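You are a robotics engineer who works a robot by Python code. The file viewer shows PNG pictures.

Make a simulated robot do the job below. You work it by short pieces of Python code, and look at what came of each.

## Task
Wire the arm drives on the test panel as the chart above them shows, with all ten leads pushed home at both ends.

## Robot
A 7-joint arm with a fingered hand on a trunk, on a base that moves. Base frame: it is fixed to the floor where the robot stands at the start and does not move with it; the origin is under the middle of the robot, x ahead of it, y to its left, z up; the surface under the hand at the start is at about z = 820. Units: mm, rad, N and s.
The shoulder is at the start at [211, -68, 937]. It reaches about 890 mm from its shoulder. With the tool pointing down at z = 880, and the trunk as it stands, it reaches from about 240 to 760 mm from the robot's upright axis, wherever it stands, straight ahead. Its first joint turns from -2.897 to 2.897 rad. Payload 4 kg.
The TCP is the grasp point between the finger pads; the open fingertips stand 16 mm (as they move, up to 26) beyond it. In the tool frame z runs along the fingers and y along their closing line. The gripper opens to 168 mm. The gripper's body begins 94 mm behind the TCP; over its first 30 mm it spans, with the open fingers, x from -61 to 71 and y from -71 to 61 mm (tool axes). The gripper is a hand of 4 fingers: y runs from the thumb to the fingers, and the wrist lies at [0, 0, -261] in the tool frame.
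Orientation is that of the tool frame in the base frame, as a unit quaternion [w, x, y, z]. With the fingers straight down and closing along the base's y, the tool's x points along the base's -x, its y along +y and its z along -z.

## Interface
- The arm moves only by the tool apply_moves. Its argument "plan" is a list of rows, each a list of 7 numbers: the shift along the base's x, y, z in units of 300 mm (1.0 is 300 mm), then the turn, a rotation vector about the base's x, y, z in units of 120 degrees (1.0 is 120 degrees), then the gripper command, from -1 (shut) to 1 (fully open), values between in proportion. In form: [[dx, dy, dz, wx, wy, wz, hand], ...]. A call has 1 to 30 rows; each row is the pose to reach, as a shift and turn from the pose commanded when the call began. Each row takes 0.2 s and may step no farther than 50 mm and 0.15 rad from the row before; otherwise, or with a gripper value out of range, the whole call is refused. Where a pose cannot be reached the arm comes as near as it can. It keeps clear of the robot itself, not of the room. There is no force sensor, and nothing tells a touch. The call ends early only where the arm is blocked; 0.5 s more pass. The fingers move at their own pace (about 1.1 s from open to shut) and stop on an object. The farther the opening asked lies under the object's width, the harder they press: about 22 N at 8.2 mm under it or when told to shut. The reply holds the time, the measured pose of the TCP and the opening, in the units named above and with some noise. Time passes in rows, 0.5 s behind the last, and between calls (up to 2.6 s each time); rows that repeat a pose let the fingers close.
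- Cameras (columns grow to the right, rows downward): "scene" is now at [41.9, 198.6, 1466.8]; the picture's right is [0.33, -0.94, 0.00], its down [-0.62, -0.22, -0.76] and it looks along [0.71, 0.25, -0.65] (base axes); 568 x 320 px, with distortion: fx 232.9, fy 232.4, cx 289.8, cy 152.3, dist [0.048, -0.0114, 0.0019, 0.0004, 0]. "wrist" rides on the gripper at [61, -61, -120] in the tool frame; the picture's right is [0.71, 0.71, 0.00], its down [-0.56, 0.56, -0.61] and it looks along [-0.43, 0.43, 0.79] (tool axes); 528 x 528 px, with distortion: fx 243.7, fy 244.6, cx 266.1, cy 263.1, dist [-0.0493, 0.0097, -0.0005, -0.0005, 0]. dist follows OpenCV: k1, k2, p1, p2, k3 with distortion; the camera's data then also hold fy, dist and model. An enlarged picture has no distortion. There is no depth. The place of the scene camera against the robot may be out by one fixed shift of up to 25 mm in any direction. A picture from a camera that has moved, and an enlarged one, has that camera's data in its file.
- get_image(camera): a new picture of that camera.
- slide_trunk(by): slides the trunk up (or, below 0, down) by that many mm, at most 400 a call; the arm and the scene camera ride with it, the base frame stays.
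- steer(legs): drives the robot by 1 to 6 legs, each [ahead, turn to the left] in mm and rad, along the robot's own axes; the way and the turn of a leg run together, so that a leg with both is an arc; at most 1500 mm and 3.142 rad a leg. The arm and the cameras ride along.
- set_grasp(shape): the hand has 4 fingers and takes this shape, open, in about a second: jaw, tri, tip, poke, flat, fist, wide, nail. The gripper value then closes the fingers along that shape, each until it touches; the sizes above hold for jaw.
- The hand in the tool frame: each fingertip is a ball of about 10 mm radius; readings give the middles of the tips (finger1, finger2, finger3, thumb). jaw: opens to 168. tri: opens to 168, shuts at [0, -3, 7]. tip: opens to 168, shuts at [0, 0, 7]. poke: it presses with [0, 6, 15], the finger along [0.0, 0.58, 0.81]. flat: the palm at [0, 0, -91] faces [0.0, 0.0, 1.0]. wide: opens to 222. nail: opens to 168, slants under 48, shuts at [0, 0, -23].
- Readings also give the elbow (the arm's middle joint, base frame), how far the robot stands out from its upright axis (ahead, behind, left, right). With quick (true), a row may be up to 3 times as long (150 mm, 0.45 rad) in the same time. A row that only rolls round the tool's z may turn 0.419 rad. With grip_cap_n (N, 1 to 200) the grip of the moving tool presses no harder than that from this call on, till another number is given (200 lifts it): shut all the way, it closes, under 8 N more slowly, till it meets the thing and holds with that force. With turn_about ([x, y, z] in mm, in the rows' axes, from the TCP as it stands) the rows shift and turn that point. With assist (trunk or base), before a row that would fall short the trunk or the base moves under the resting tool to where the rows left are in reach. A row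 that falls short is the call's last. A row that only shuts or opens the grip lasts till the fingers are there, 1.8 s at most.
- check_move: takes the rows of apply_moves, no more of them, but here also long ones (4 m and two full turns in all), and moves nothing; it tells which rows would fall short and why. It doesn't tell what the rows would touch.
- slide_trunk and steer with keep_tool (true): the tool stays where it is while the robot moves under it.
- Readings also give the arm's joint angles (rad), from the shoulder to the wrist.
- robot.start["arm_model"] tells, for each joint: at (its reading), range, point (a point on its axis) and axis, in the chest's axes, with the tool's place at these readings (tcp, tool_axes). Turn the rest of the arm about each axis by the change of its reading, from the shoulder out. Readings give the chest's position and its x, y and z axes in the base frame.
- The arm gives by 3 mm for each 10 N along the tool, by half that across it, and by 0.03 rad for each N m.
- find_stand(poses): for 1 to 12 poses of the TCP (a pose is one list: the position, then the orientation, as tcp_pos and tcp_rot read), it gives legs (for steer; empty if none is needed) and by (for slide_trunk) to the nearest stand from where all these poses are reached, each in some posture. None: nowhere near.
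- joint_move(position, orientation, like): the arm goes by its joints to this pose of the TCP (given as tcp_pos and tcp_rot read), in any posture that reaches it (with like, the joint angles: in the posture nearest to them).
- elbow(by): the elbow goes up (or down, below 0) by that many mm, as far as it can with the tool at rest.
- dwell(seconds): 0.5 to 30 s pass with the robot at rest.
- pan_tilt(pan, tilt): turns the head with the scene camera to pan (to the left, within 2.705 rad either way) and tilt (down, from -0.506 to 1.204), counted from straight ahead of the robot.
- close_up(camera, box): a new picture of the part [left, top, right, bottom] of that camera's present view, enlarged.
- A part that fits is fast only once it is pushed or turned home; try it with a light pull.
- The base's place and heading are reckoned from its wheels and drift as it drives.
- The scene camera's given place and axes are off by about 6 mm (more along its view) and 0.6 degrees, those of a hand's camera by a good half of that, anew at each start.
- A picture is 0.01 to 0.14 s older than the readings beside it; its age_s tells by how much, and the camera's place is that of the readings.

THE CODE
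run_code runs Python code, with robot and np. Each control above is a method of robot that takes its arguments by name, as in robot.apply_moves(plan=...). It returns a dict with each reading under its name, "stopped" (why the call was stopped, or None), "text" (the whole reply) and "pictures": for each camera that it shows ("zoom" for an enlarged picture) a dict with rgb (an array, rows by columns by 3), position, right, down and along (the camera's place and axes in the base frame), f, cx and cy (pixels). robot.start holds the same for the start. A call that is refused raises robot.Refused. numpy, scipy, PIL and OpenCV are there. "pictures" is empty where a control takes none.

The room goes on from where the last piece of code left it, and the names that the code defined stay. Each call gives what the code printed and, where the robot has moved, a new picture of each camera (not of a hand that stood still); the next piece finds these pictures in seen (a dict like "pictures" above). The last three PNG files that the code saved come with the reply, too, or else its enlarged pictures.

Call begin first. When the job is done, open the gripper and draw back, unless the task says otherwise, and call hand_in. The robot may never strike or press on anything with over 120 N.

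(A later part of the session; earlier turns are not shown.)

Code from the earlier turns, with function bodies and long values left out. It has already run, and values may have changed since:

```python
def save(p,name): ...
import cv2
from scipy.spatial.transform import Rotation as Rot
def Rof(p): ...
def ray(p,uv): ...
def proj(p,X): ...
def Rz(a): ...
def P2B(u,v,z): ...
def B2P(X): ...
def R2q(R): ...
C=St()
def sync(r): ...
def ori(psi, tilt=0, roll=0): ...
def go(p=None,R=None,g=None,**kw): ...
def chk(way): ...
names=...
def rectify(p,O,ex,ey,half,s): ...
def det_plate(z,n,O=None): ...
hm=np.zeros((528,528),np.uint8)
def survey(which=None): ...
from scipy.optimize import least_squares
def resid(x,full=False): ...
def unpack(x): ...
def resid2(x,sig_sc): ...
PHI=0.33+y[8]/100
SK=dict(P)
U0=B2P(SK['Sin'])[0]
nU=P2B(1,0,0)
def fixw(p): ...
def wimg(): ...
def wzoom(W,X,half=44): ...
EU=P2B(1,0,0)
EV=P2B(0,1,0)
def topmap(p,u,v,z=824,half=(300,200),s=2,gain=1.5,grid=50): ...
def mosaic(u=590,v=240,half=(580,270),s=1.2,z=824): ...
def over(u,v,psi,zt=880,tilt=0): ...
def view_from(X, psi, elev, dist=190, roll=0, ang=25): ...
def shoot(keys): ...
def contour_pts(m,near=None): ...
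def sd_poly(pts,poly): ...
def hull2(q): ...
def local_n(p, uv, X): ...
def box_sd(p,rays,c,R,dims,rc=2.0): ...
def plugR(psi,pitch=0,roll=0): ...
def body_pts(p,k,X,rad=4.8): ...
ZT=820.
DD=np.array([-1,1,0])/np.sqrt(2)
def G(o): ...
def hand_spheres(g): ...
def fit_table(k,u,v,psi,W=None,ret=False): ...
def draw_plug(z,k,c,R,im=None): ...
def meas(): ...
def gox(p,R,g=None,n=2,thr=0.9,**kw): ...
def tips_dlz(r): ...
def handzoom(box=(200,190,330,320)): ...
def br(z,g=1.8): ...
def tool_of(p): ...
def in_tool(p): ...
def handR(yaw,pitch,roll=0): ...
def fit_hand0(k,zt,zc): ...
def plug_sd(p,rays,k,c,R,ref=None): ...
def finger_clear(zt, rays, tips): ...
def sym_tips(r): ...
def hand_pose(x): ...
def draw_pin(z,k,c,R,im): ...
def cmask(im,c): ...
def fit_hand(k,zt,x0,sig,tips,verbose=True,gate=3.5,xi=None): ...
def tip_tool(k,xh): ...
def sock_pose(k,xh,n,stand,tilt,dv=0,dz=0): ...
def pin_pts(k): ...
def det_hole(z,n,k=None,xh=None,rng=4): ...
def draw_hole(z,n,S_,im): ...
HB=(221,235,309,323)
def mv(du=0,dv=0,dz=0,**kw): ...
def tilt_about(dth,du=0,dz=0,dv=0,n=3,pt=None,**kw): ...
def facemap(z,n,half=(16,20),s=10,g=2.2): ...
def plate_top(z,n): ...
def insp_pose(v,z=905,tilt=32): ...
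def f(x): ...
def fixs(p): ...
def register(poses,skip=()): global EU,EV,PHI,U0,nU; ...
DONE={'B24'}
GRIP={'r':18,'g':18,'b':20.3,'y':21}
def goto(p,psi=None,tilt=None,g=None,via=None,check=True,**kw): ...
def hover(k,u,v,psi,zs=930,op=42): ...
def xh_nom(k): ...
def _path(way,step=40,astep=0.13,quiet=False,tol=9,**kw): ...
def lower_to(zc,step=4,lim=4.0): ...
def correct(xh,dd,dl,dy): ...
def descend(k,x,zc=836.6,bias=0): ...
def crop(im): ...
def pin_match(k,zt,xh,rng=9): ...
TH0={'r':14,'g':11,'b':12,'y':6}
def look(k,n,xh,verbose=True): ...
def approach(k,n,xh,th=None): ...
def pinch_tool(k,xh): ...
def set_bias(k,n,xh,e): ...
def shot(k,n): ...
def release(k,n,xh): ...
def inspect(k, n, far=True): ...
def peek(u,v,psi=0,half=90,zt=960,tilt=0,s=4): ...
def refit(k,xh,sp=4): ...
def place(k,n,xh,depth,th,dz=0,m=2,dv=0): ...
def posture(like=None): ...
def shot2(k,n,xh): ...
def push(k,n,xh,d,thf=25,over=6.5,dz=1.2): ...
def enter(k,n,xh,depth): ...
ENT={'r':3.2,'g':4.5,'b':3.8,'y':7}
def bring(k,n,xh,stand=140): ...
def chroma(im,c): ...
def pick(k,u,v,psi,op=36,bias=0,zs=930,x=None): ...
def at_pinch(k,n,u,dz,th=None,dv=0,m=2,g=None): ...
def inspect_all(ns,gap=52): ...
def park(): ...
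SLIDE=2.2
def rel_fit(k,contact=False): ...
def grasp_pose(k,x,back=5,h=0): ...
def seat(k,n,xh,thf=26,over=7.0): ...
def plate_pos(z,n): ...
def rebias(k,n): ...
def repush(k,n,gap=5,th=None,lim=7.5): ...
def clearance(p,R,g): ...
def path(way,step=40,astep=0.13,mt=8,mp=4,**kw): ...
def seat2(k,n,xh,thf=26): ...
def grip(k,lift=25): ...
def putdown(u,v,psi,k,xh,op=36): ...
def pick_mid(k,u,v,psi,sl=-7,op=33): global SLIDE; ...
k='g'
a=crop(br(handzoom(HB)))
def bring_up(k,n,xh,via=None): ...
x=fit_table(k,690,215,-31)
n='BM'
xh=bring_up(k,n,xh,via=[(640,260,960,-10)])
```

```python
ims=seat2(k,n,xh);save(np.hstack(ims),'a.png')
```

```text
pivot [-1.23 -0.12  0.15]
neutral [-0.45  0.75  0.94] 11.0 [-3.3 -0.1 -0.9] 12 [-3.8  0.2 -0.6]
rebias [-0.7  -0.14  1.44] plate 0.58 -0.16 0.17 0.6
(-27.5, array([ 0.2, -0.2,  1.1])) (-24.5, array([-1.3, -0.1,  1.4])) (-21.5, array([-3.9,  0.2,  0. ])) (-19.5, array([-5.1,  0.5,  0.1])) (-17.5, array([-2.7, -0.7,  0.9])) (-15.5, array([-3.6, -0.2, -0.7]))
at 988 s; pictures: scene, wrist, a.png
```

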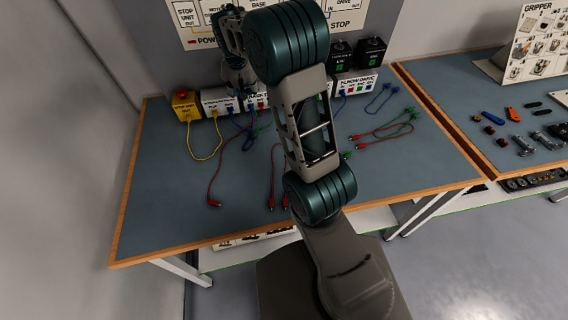

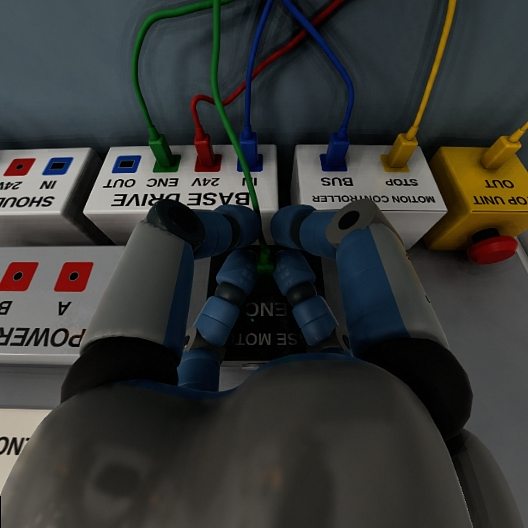

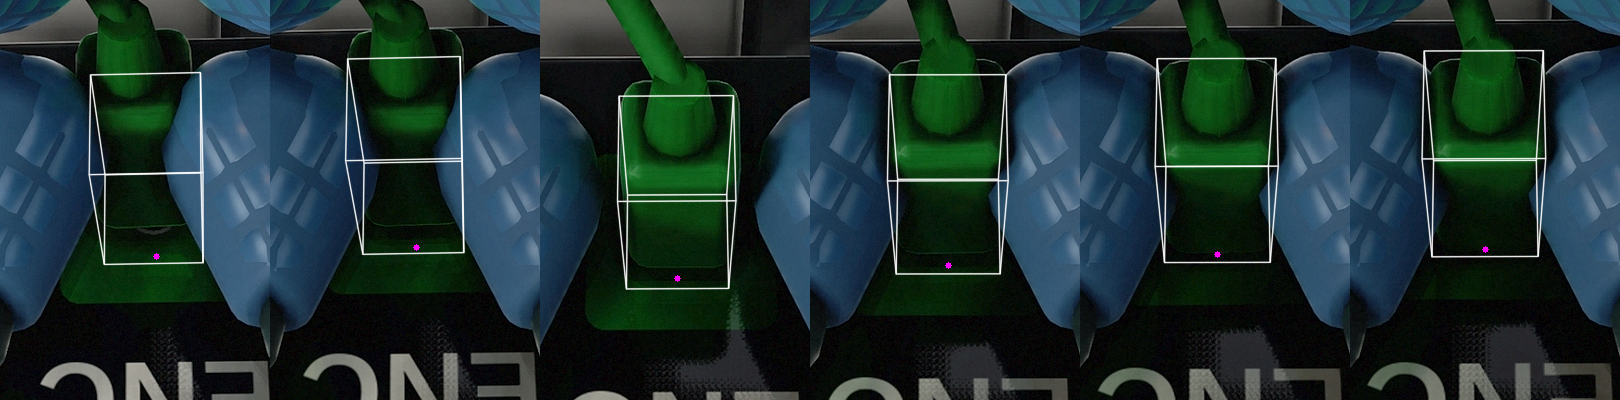

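```python
print(at_pinch(k,n,-14,1.0));release(k,n,xh);C.cur=None
goto(P2B(660,340,1080),0,15,mp=2);goto(P2B(520,240,1120),0,5);posture()
r=robot.dwell(seconds=0.5);bx,by,bh=r['robot x, y, heading'];print(B2P([bx,by,0]),bh-PHI)
r=robot.steer(legs=[[-320,0],[0,-0.676+(PHI-bh)],[318,0],[0,0.676]]);sync(r);bx,by,bh=r['robot x, y, heading'];b=B2P([bx,by,0]);print(b,bh-PHI,r['stopped'])
r=robot.steer(legs=[[float(72-b[0]),0]]);sync(r);bx,by,bh=r['robot x, y, heading'];b=B2P([bx,by,0]);print(b,bh-PHI,r['stopped'],r['trunk travel left (down, up)'])
BASE=b[:2].copy();C.psi=np.degrees(bh-PHI);C.tilt=5
robot.pan_tilt(pan=-0.1,tilt=0.9)
goto(P2B(560,40,1050),0,20);W=wimg();im=W['rgb'].copy()
for n_ in names: q=proj(W,SK[n_]);cv2.circle(im,(int(q[0]),int(q[1])),2,(255,0,255),-1)
save(im,'a.png')
```

```text
[-5.37  0.39 -0.25]
[-0.054, -0.014, -0.483, 2.011, 0.061, 1.524, -0.806] [ 0.47 -0.49  0.3 ]
[ 78.91 232.59   0.  ] -0.028227997589069798
[ 6.46 40.74  0.  ] 0.015772002410930186 None
[68.88 37.21  0.  ] 0.010772002410930182 None [-566.0, 24.0]
at 1008 s; pictures: scene, wrist, a.png
```

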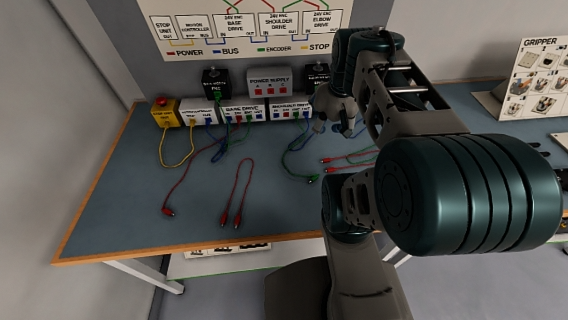

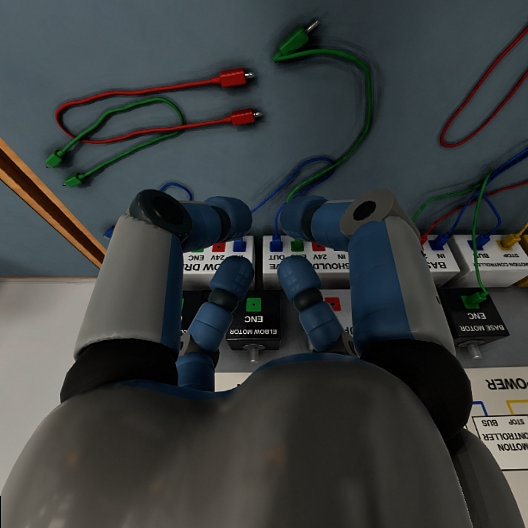

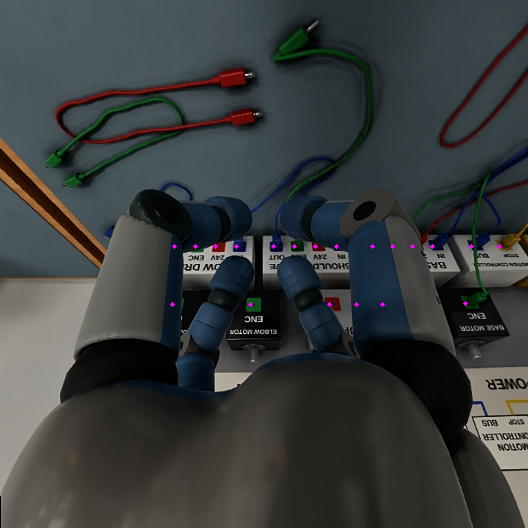

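```python
def posture(like=None):
    a=np.arctan2(*(B2P(C.p)[:2]-BASE-[60,0])[::-1])
    like=like or [-a,0,0,2.0,0,1.0,float(np.clip(-0.77+a-np.radians(C.psi),-2.9,2.9))]
    r=robot.joint_move(position=[float(x) for x in C.p],orientation=R2q(C.R),like=[float(x) for x in like]);C.last=r;print(r['joint angles'])
ps_=[(640,190,980,0,25),(660,140,940,0,30),(650,40,1010,0,30),(660,-90,940,0,25),(640,-110,1000,-10,25)]
register(ps_);register(ps_[::-1][1:]);C.psi=0;C.tilt=25
goto(P2B(640,-200,1000),-20,15,G(130));robot.dwell(seconds=0.5);W=wimg()
save(topmap(W,740,-190,828,(170,170),2.5,grid=20),'a.png')
```

```text
25 shift [-3.15  4.87  0.01] 1.5229348310570148 rms 0.5262847815035806
U0 811.2036761598744 PHI 0.35045734589963995 [811.2  166.49 860.21]
21 shift [ 2.02 -0.4   0.33] -1.0607362958140456 rms 0.3972624225679912
U0 811.0570934689731 PHI 0.3398499829414995 [811.06 174.71 860.54]
at 1026 s; pictures: scene, wrist, a.png
```

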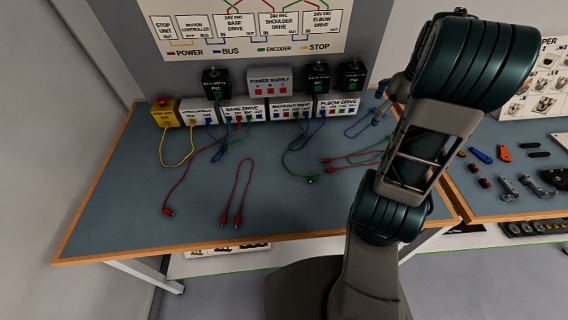

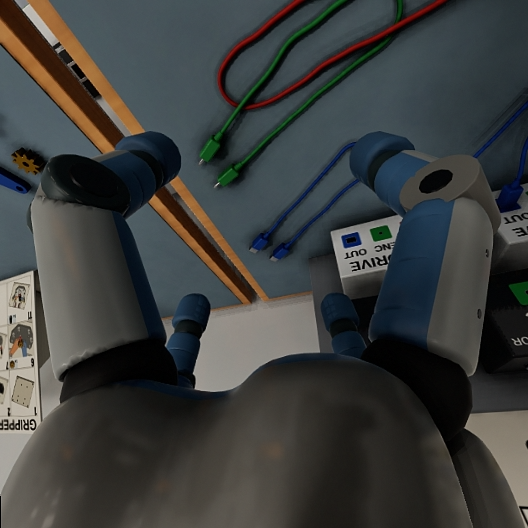

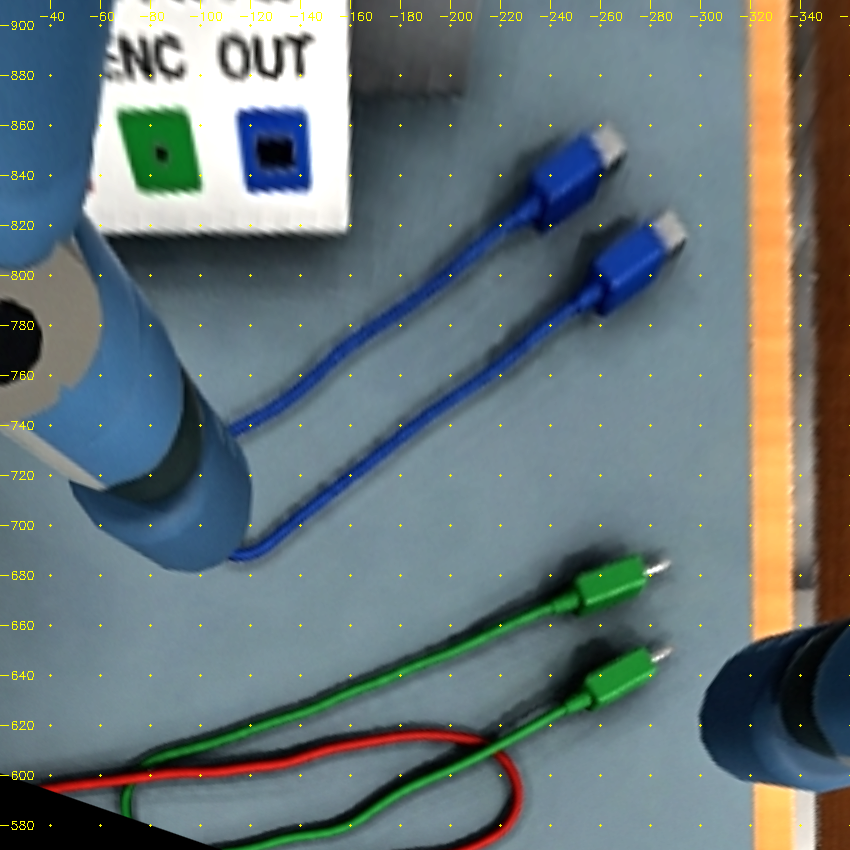

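```python
def register(poses):
    global PHI,U0,EU,EV,nU
    ob=[]
    for vi,(u,v,z_,ps,t) in enumerate(poses):
        goto(P2B(u,v,z_),ps,t,1);robot.dwell(seconds=0.5);W=wimg()
        for n_ in names:
            if n_=='STOP' or n_ in DONE: continue
            c=(SK[n_]-W['position'])@Rof(W)
            if c[2]<60 or abs(c[0]/c[2])>1.0 or abs(c[1]/c[2])>1.0 or c[2]>420: continue
            uv=proj(W,SK[n_])
            if not(45<uv[0]<483 and 45<uv[1]<483) or hm[int(uv[1]),int(uv[0])]: continue
            z=wzoom(W,SK[n_]);b,im=det_plate(z,n_)
            if b is not None and abs(b[1]-24.2)<0.9 and abs(b[2]-24.2)<0.9: ob.append((vi,n_,z['position'],ray(z,proj(z,b[0]))[0],tool_of(z)[0]))
    c0=P2B(U0,50,0);c0[2]=0;dz0=860.1-SK['Sin'][2];nv=len(poses)
    def tf(x,X): return c0+Rz(x[2]/100)@(X-c0)+[x[0],x[1],dz0]
    def f(x):
        pv=x[3:].reshape(nv,6);PR=Rot.from_rotvec(pv[:,3:]/100).as_matrix();o_=[]
        for vi,n_,o,d,t in ob: o_.append(np.cross(tf(x,SK[n_])-(t+pv[vi,:3]+PR[vi]@(o-t)),PR[vi]@d)/0.08)
        return np.r_[np.concatenate(o_),(pv[:,:3]/0.65).ravel(),(pv[:,3:]/0.12).ravel()]
    s=least_squares(f,np.zeros(3+6*nv),loss='soft_l1',f_scale=2);x=s.x
    print(len(ob),'shift',B2P([x[0],x[1],0]),x[2],'rms',s.fun.std(),'sd',np.sqrt(np.diag(np.linalg.inv(s.jac.T@s.jac)))[:3])
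    for n_ in names: SK[n_]=tf(x,SK[n_])
    PHI+=x[2]/100;EU=P2B(1,0,0);EV=P2B(0,1,0);nU=EU;U0=B2P(SK['Sin'])[0];print('U0',U0,'PHI',PHI,B2P(SK['Sin']))
register([(640,-110,1000,-10,25),(660,-90,940,0,25),(620,-40,1030,10,35),(650,40,1010,0,30),(630,100,1040,-10,35),(660,170,940,0,30),(640,190,980,0,25),(620,200,1030,0,40)])
C.psi=np.degrees(np.arctan2(*(B2P(C.R@DD)[:2])[::-1]));print(C.psi)
```

```text
45 shift [0.06 0.02 0.  ] 0.6089106971928254 rms 0.44380848926940625 sd [0.27 0.26 0.07]
U0 811.4031664978926 PHI 0.34593908991342776 [811.4  169.78 860.1 ]
-0.34888013049518257
at 1038 s; pictures: scene, wrist, 2066_zoom.png, 2067_zoom.png, 2068_zoom.png
```

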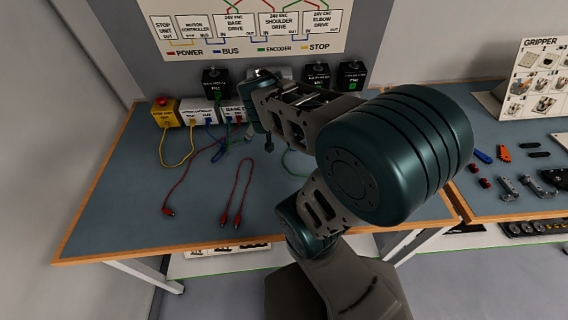

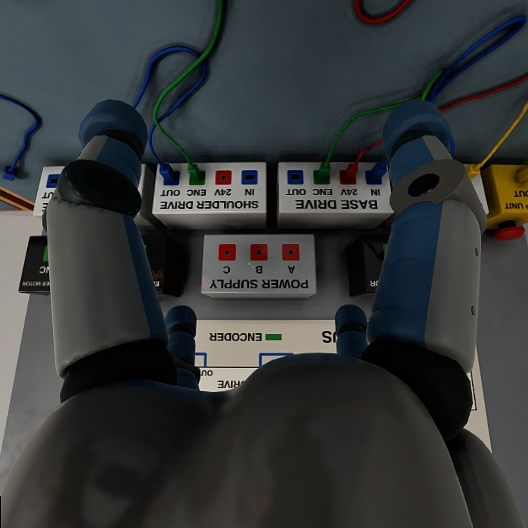

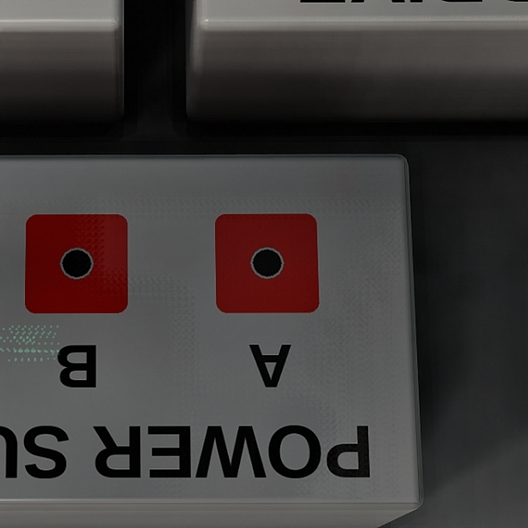

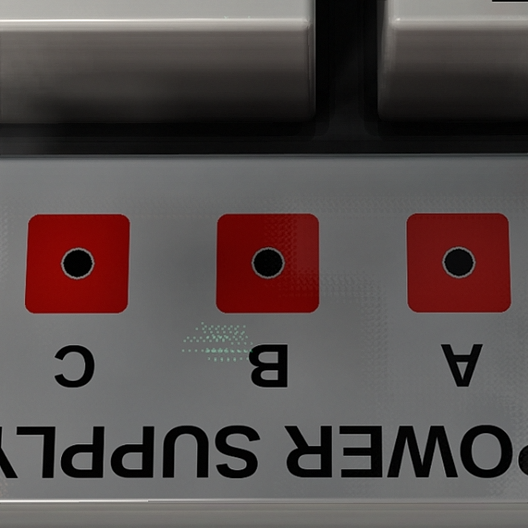

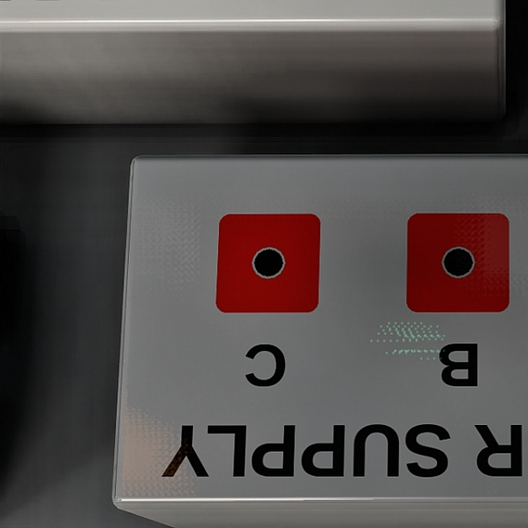

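```python
def _clear0(p,R,g):
    nm,X,rad=hand_spheres(g);Q=B2P(p+X@R.T);vr=B2P(SK['Eout'])[1]-32
    dt=Q[:,2]-ZT-rad
    d1=np.sqrt(np.maximum(U0-Q[:,0],0)**2+np.maximum(Q[:,2]-1070,0)**2+np.maximum(vr-Q[:,1],0)**2)
    d2=np.hypot(np.maximum(872-Q[:,0],0),np.maximum(vr-45-Q[:,1],0))
    dp=np.minimum(d1,d2)-rad;dw=865-Q[:,1]-rad
    i,j=dt.argmin(),dp.argmin();return (round(dt[i],1),nm[i]),(round(dp[j],1),nm[j]),dw.min()
p,R=grasp_pose('b',(803,-277,-48));print(clearance(p,R,G(36)))
goto(P2B(620,0,1030),0,15,G(36));goto(P2B(700,-250,960),-48,0)
k='b';xh=pick(k,803,-277,-48,op=35)
```

```text
((np.float64(0.9), 'tip'), (np.float64(19.8), 'knuckle'), np.float64(1031.6720299524673))
Traceback (most recent call last):
  File "code111", line 10, in <module>
    k='b';xh=pick(k,803,-277,-48,op=35)
             ~~~~^^^^^^^^^^^^^^^^^^^^^^
  File "code75", line 4, in pick
    x=hover(k,u,v,psi,zs=zs,op=op)
  File "code49", line 20, in hover
    goto(np.r_[p[:2],zs],psi,0,G(op));goto(p);robot.dwell(seconds=0.5)
    ~~~~^^^^^^^^^^^^^^^^^^^^^^^^^^^^^
  File "code49", line 11, in goto
    if not s.startswith('every'): raise RuntimeError(s)
                                  ^^^^^^^^^^^^^^^^^^^^^
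RuntimeError: would fall short: row 1 (row 1: the arm can't take that pose from this posture; short by 13.0 mm and 0.0 rad; no clear posture reaches the last pose from here; it does with the base 100.0 mm ahead and 0.0 to the left; it does with the tool turned by [0.07, -0.244, 0.0] rad about the base axes; with assist the robot looks for a place from which the rows are in reach)
fingertips at the last pose, as now bent (base frame): [[819.0, 50.0, 922.0], [853.0, 32.0, 922.0], [835.0, -3.0, 922.0], [801.0, 16.0, 922.0]]
at 1042 s; pictures: scene, wrist
```

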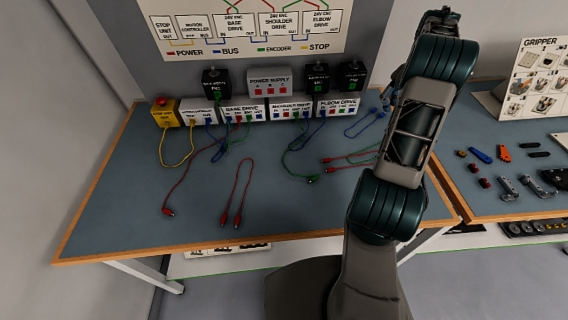

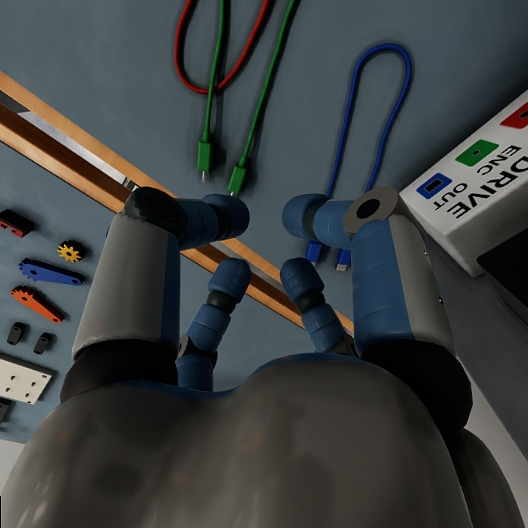

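```python
r=robot.slide_trunk(by=20,keep_tool=True);print(B2P(np.array(r['tcp_pos'])-C.p),r['trunk travel left (down, up)'])
for h in[40,25,0]:
    p,R=grasp_pose('b',(803,-277,-48),h=h);print(h,chk([(np.r_[C.p[:2],880],R,None),(p,R,None),(p+P2B(12,-5,0),R,None)])[:160])
```

```text
[ 0.29  1.1  -1.6 ] [-586.0, 4.0]
40 would fall short: row 3 (row 3: the arm can't take that pose from this posture; short by 14.0 mm and 0.0 rad; no clear posture reaches the last pose from here; 
25 would fall short: row 3 (row 3: the arm can't take that pose from this posture; short by 14.0 mm and 0.0 rad; no clear posture reaches the last pose from here; 
0 would fall short: row 3 (row 3: the arm can't take that pose from this posture; short by 13.0 mm and 0.0 rad; no clear posture reaches the last pose from here;
at 1043 s; pictures: scene, wrist
```

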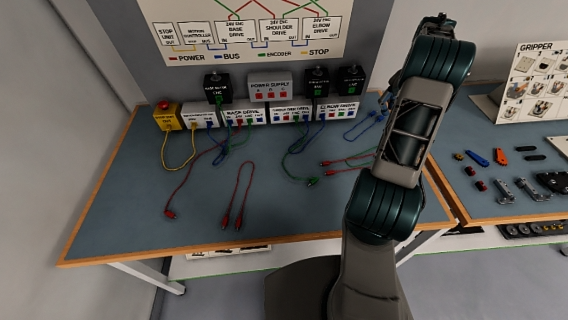

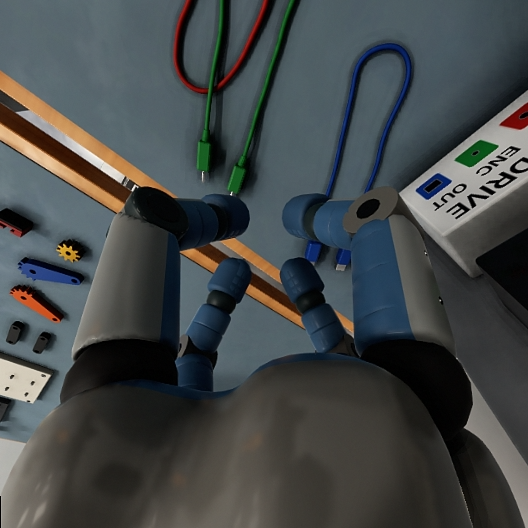

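```python
r=robot.steer(legs=[[22,0]]);sync(r);bx,by,bh=r['robot x, y, heading'];BASE=B2P([bx,by,0])[:2];print(BASE,bh-PHI,r['stopped'])
goto(np.r_[C.p[:2],885],-48,0)
xh=pick(k,803,-277,-48,op=35,zs=880)
```

```text
[94.65 42.  ] 0.0040609100865722225 None
plug b [ 803.66 -275.76  -55.99] inl 0.81
hand [24.3   0.16 10.49  1.43  0.01 -0.  ] n 355 inl 0.64 tip [51.29  0.84 10.49]
tcp z 838.0 [6.8 6.9 6.9 6.2]
[[-13.6, 12.9, 7.0], [14.1, 15.0, 6.2], [15.0, -15.1, 8.3], [-13.2, -13.5, 6.9]]
hand [22.47 -0.26 10.51 -0.47 -0.03  0.38] n 193 inl 0.92 tip [49.47 -0.49 10.53]
at 1056 s; pictures: scene, wrist, b.png
```

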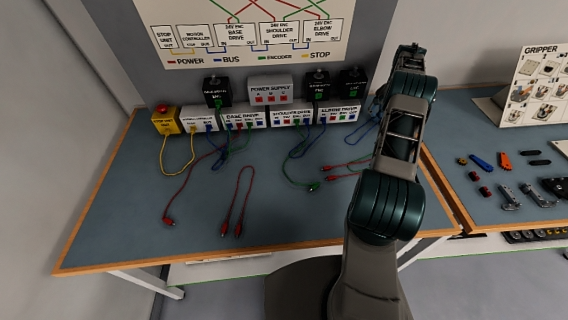

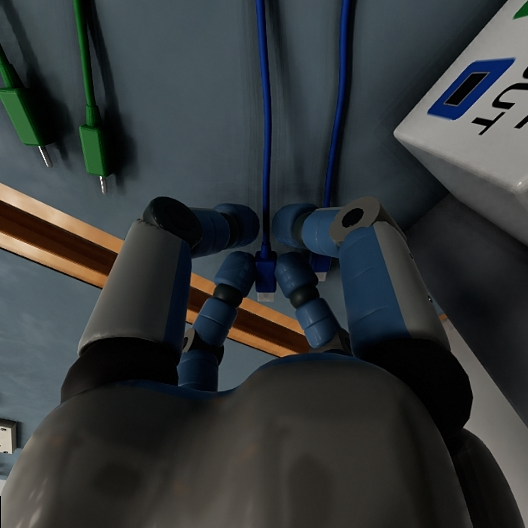

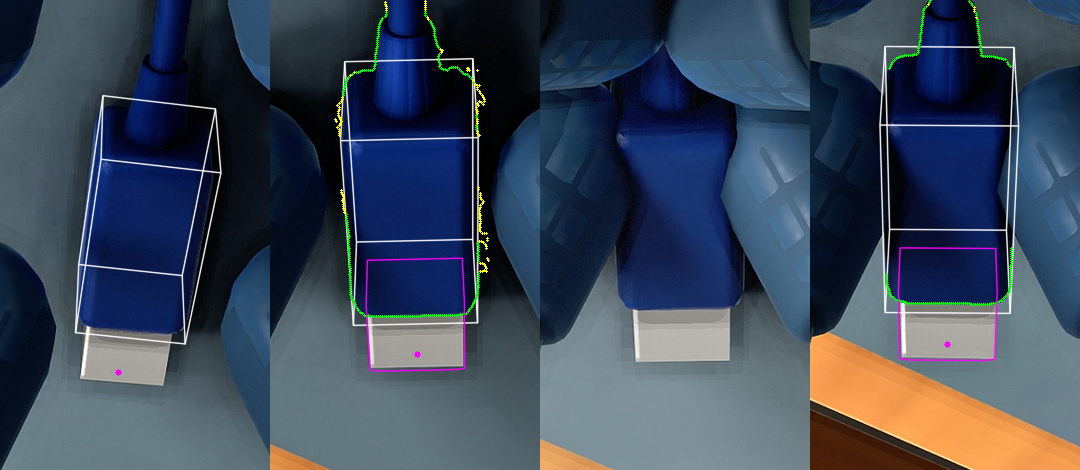

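```python
goto(P2B(730,-220,940),-48,0,step=15);goto(P2B(600,-70,960),-40,0,step=15);goto(P2B(450,130,955),-30,0,step=12)
robot.dwell(seconds=0.5);W=wimg();save(topmap(W,640,-60,828,(200,200),2,grid=50),'a.png');print(C.last['joint angles'])
```

```text
[-0.888, 1.089, -0.349, 2.569, -0.002, 0.916, -0.461]
at 1067 s; pictures: scene, wrist, a.png
```

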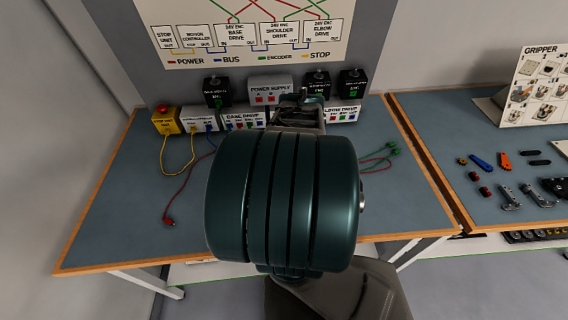

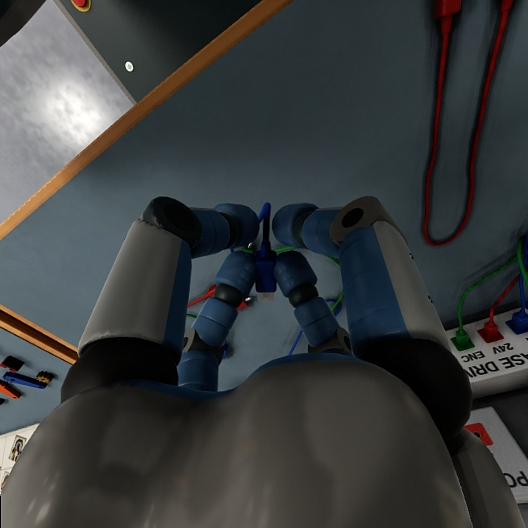

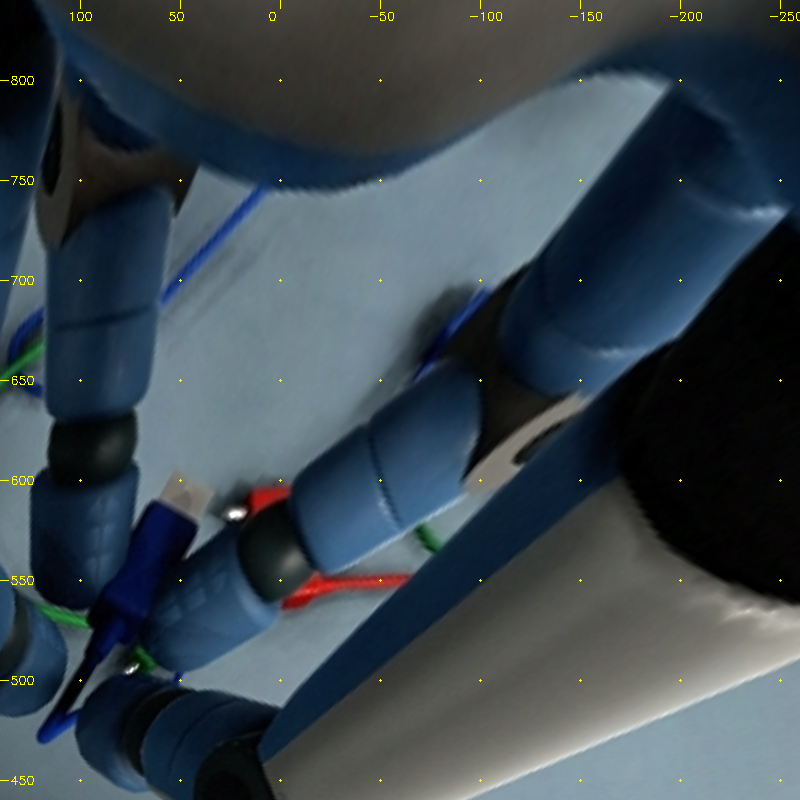

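```python
goto(P2B(520,190,1000),-15,5,step=15);goto(P2B(620,232,980),0,12,step=15)
n='Bout';C.cur=n;xh=bring(k,n,xh);save(C.bim,'a.png');print(C.last['joint angles'])
```

```text
refit [22.35 -0.28 10.62  0.06 -0.88 -0.11] shift [ 0 -2] 3.0 tip [49.35 -0.25 11.04]
tip-hole [-13.56  -1.03  -0.68] off [-0.42 -0.42] r-c [-0.73 -1.44 -1.  ] sc 33 1.00
tip-hole [-8.86  0.25  1.02] off [ 0.92 -1.08] r-c [-1.24  0.14 -0.26] sc 31 0.60
tip-hole [-6.3   0.19 -0.37] off [0.33 0.67] r-c [-0.56 -0.25  0.55] sc 26 0.62
tip-hole [-4.47  0.18 -0.54] off [-0.17  0.  ] r-c [-1.53 -0.57 -0.36] sc 23 0.59
tip-hole [-2.45 -0.92  0.27] off [ 0.5  -0.67] r-c [-1.75 -0.83 -0.59] sc 15 0.58
tip-hole [-1.11  0.67  0.25] off [ 0.08 -0.08] r-c [-0.44 -0.57 -0.46] sc 18 0.54
tip-hole [-2.5   0.03 -0.18] off [ 0.83 -0.83] r-c [-1.52  0.21 -0.8 ] sc 21 0.56
bias [-1.09 -0.63 -0.22]
tip-hole [ 0.43 -0.65  0.24] off [-0.58 -0.25] r-c [-1.64 -1.88 -0.07] sc 9 0.50
tip-hole [ 3.34 -0.06 -0.17] off [ 0.83 -0.75] r-c [-2.43 -0.26 -0.92] sc 9 0.41
bias [-1.36 -0.86 -0.45]
[-0.784, 0.588, 0.735, 1.529, 0.056, 0.665, -0.623]
at 1087 s; pictures: scene, wrist, a.png
```

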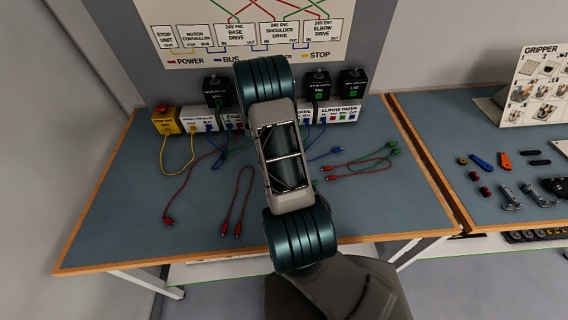

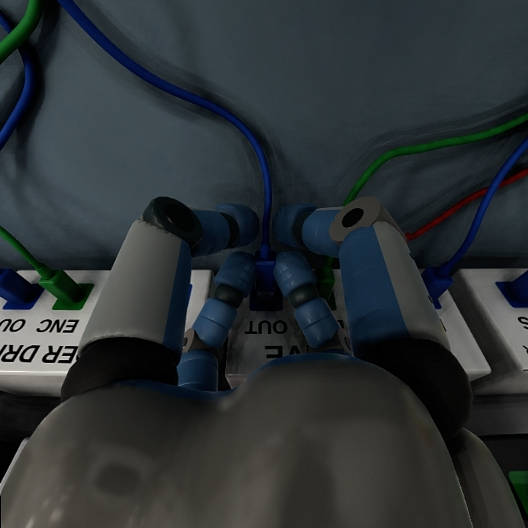

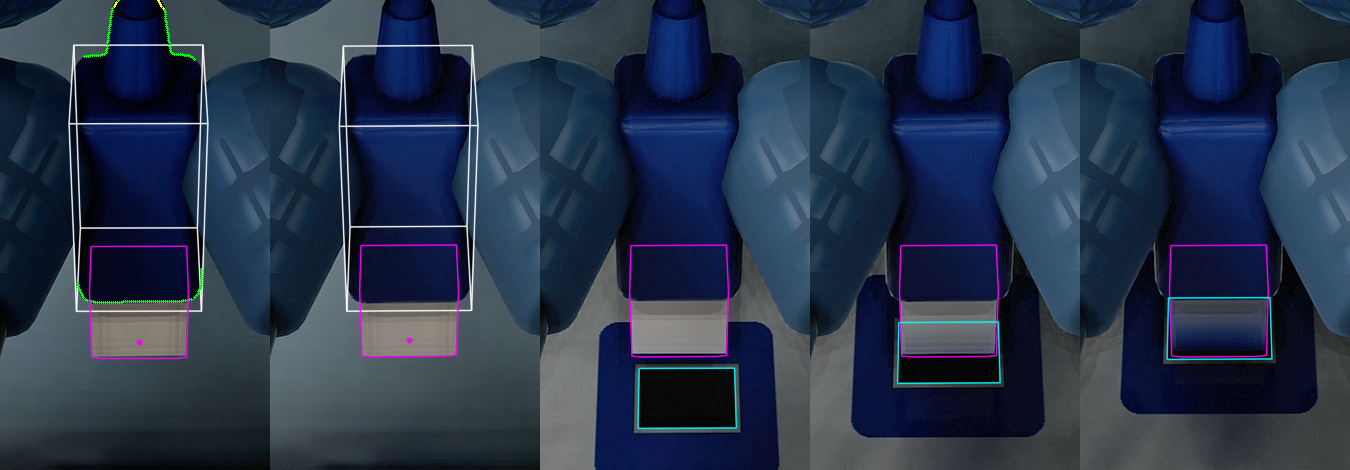

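```python
ims=seat2(k,n,xh);save(np.hstack(ims),'a.png')
```

```text
pivot [-0.36 -1.37 -0.76]
neutral [-1.31 -0.44 -0.55] 10.3 [-1.4  1.7 -1.7] 11 [-2.4  0.4 -0.9]
rebias [-1.1  -0.22 -0.41] plate -1.08 0.03 0.68 0.52
(-27.5, array([ 0.1,  0.8, -1.6])) (-24.5, array([-3.1,  0.4, -2. ])) (-21.5, array([-4.6,  0.9, -1.7])) (-19.5, array([-5.2,  1.1, -2.4])) (-17.5, array([-6.8,  1.4, -3.2])) (-15.5, array([-4.8,  1.2, -0.7]))
at 1109 s; pictures: scene, wrist, a.png
```

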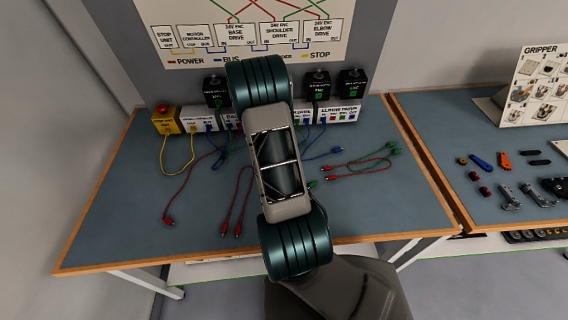

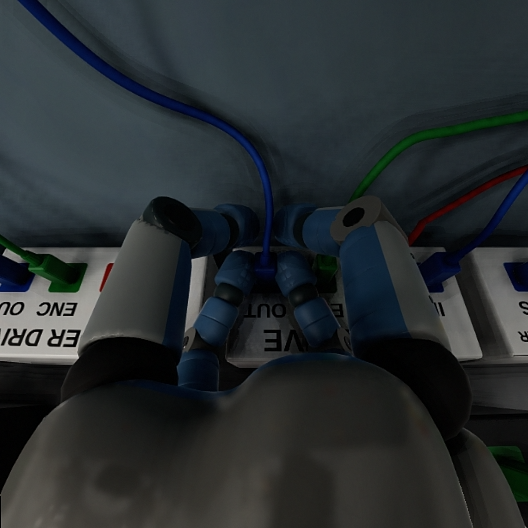

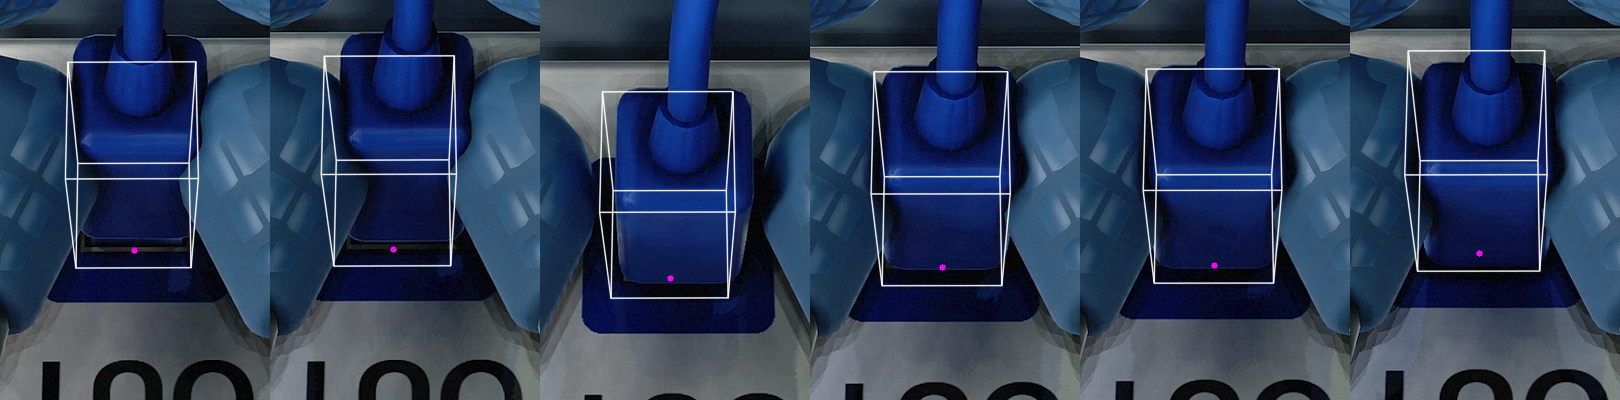

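```python
print(at_pinch(k,n,-14,1.0));release(k,n,xh);C.cur=None
goto(P2B(660,200,980),0,5,mp=2);goto(P2B(640,0,1000),0,0);posture()
save(peek(640,-50,half=130,s=3,zt=1000),'a.png')
```

```text
[-5.89  0.92 -1.24]
[0.099, -0.023, 0.056, 1.99, -0.005, 1.093, -0.859]
at 1120 s; pictures: scene, wrist, a.png
```

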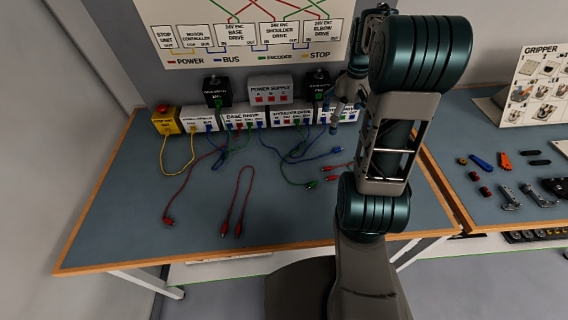

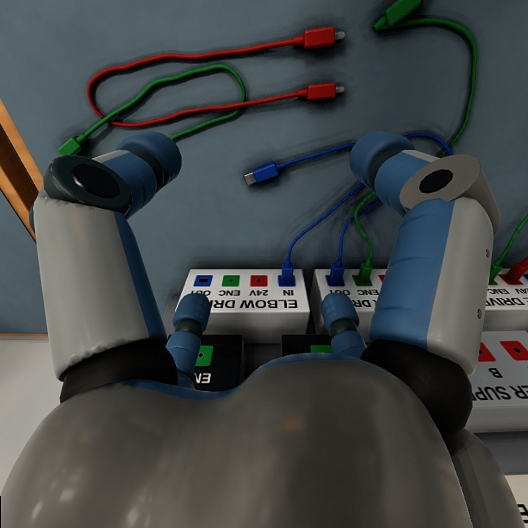

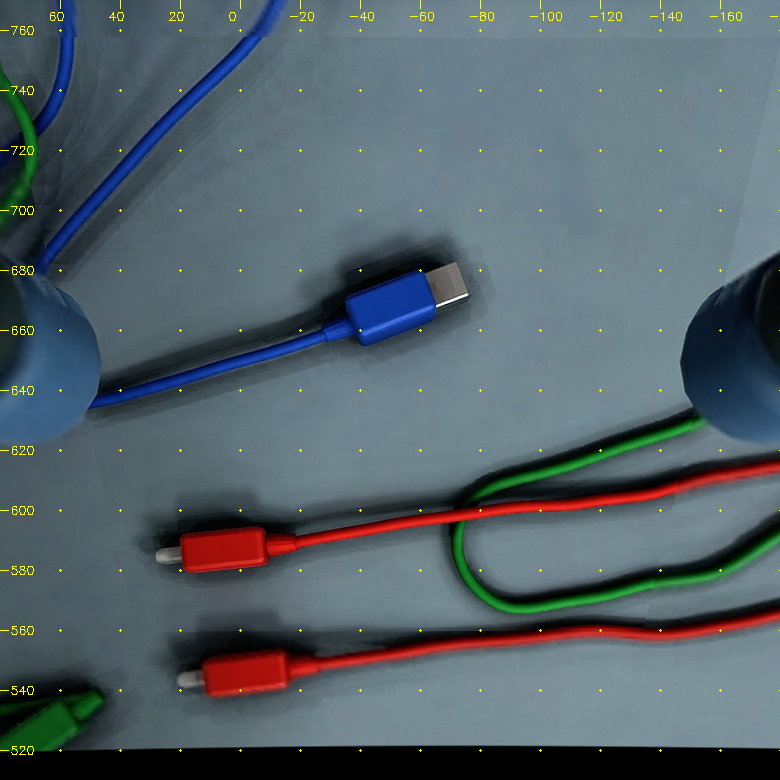

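```python
k='b';xh=pick(k,667,-50,-72)
goto(P2B(640,20,1000),-50,0,step=15);goto(P2B(590,190,1110),-10,10,step=15);goto(P2B(590,200,1000),0,12,step=15)
n='Sin';C.cur=n;xh=bring(k,n,xh);save(C.bim,'a.png');print(C.last['joint angles'])
```

```text
plug b [669.19 -49.73 -68.92] inl 0.77
hand [25.08 -1.71 10.49 -0.16  0.01 -0.02] n 351 inl 0.68 tip [52.08 -1.78 10.49]
tcp z 837.3 [6.  5.6 7.4 7.3]
[[-14.6, 14.3, 6.6], [14.7, 14.6, 6.9], [15.6, -14.6, 6.9], [-14.4, -14.3, 6.7]]
hand [23.42 -0.48 10.49 -0.47  0.09 -0.05] n 192 inl 0.95 tip [50.41 -0.7  10.44]
refit [22.76 -0.41 10.44 -0.27  0.4  -0.1 ] shift [0 1] 3.02 tip [49.76 -0.54 10.25]
tip-hole [-13.79  -0.33   0.22] off [1.42 0.17] r-c [-0.72  1.09  0.35] sc 31 0.98
tip-hole [-9.05  0.49  0.06] off [1.42 0.42] r-c [-0.71  1.58  0.62] sc 27 0.66
tip-hole [-6.12  0.26 -0.13] off [-0.17  0.67] r-c [-0.74  0.25  0.68] sc 19 0.62
tip-hole [-4.17  0.19 -0.26] off [-0.5  -1.92] r-c [-2.    0.11 -1.51] sc 21 0.58
tip-hole [-2.14 -0.79  0.78] off [ 0.25 -0.08] r-c [-1.14  0.06  0.81] sc 11 0.55
tip-hole [-3.27  0.52  0.69] off [0.17 0.08] r-c [-1.1   0.5   1.74] sc 17 0.58
tip-hole [-2.49 -0.35 -0.42] off [ 1.33 -2.25] r-c [-2.26  1.31 -0.57] sc 14 0.58
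bias [-1.02 -0.02  0.93]
tip-hole [-0.21 -0.33 -0.62] off [ 0.33 -1.83] r-c [-3.14  0.12 -0.69] sc 11 0.56
tip-hole [ 2.9  -0.45 -1.22] off [-1.33  0.  ] r-c [-2.35 -1.86 -1.16] sc 6 0.52
bias [-1.82 -0.28 -0.03]
[-0.171, -0.096, 0.618, 1.751, 0.068, 0.574, -0.564]
at 1158 s; pictures: scene, wrist, b.png, a.png
```

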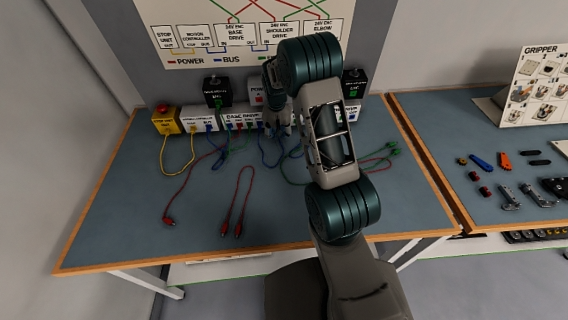

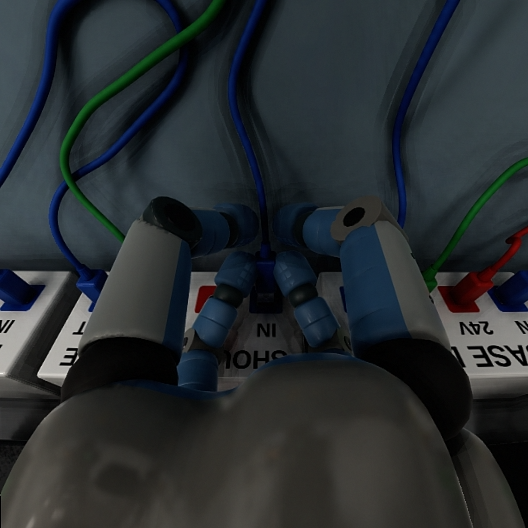

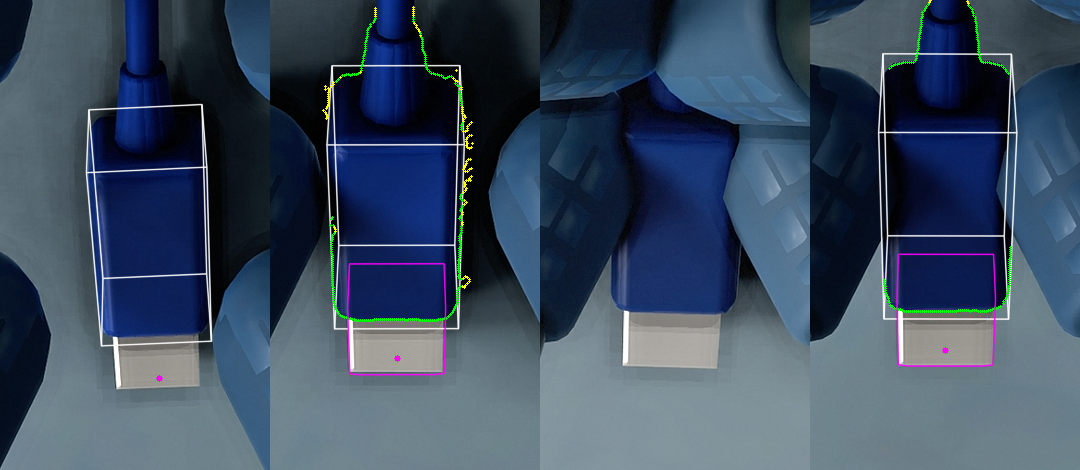

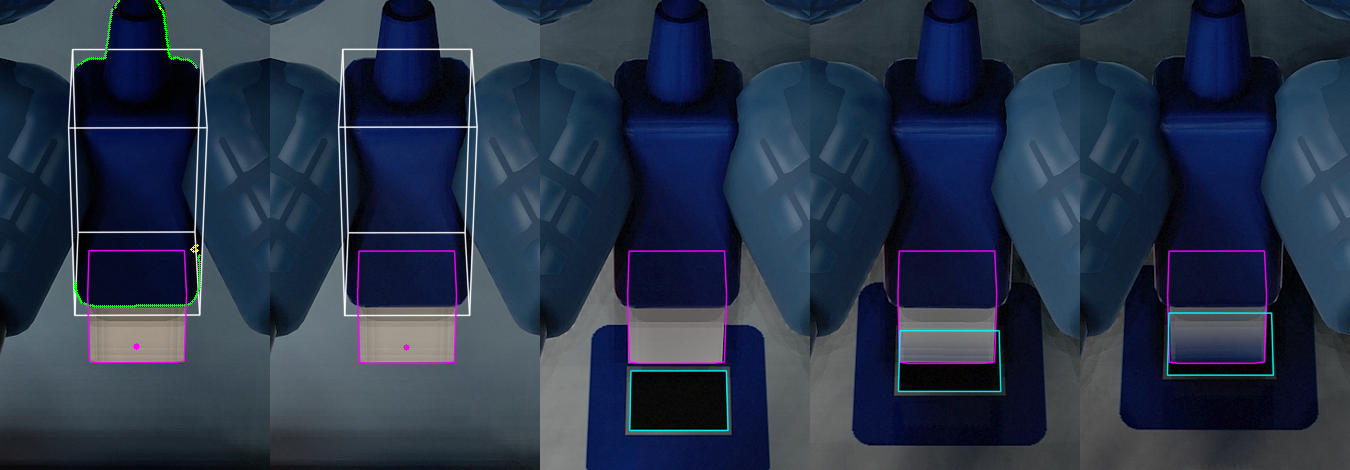

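```python
mv(1.2,0.3,1.2);robot.dwell(seconds=0.5);e=look(k,n,xh);a=crop(C.dbg)[:400];save(a,'a.png')
assert e[0]>2.5 and abs(e[2])<1.0
C.bias=np.array([-1.8,-0.2,-0.3]);ims=seat2(k,n,xh);save(np.hstack([a]+ims[1:]),'a.png')
```

```text
tip-hole [ 3.9  -0.46  0.05] off [1.08 0.42] r-c [-3.05  0.25 -0.35] sc 3 0.17
pivot [-1.22 -0.63 -0.81]
neutral [-1.62  0.5   0.12] 10.3 [-2.4  0.  -1. ] 11 [-2.9  0.5 -1.4]
rebias [-1.19 -0.01  0.95] plate 0.75 -0.44 0.36 0.54
(-27.5, array([-0.7,  0.2, -0.9])) (-24.5, array([-1.9,  0.5, -0.1])) (-21.5, array([-2.9, -0.1, -0.7])) (-19.5, array([-4.6,  0.1, -0.6])) (-17.5, array([-6.9,  0. , -0.5])) (-15.5, array([-5.8, -0.1,  0.6]))
at 1178 s; pictures: scene, wrist, a.png
```

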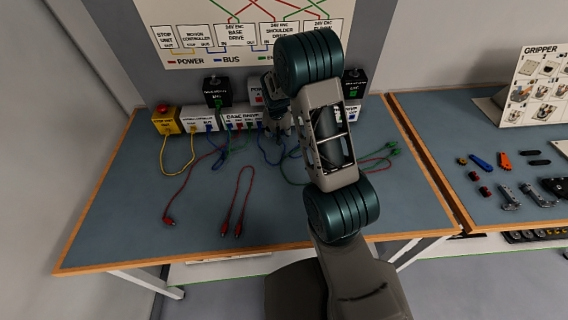

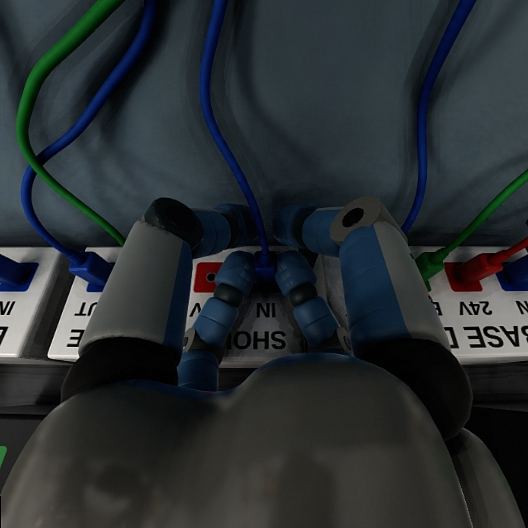

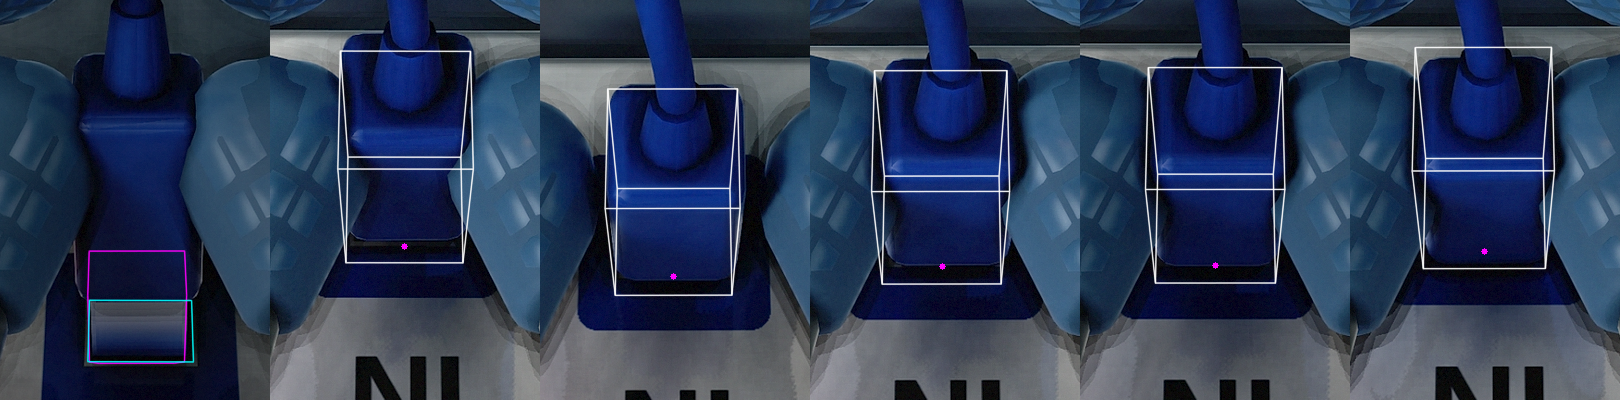

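```python
print(at_pinch(k,n,-14.5,1.0));release(k,n,xh);C.cur=None
goto(P2B(660,170,980),0,5,mp=2);goto(P2B(440,315,960),30,0)
posture([0.1,-1.15,-0.3,2.3,0,1.0,-0.2])
way=[(C.p,ori(30+145*i/5,0),None) for i in range(1,6)];print(chk(way)[:200])
W=wimg();save(topmap(W,420,335,828,(90,90),3,grid=20),'a.png')
```

```text
[-6.67  0.04  0.56]
[-0.143, -0.97, -0.031, 2.239, 0.0, 0.93, -0.19]
every row is in reach
fingertips at the last pose, as now bent (base frame): [[330.0, 432.0, 953.0], [294.0, 423.0, 954.0], [284.0, 459.0, 953.0], [321.0, 469.0, 953.0]]
at 1187 s; pictures: scene, wrist, a.png
```

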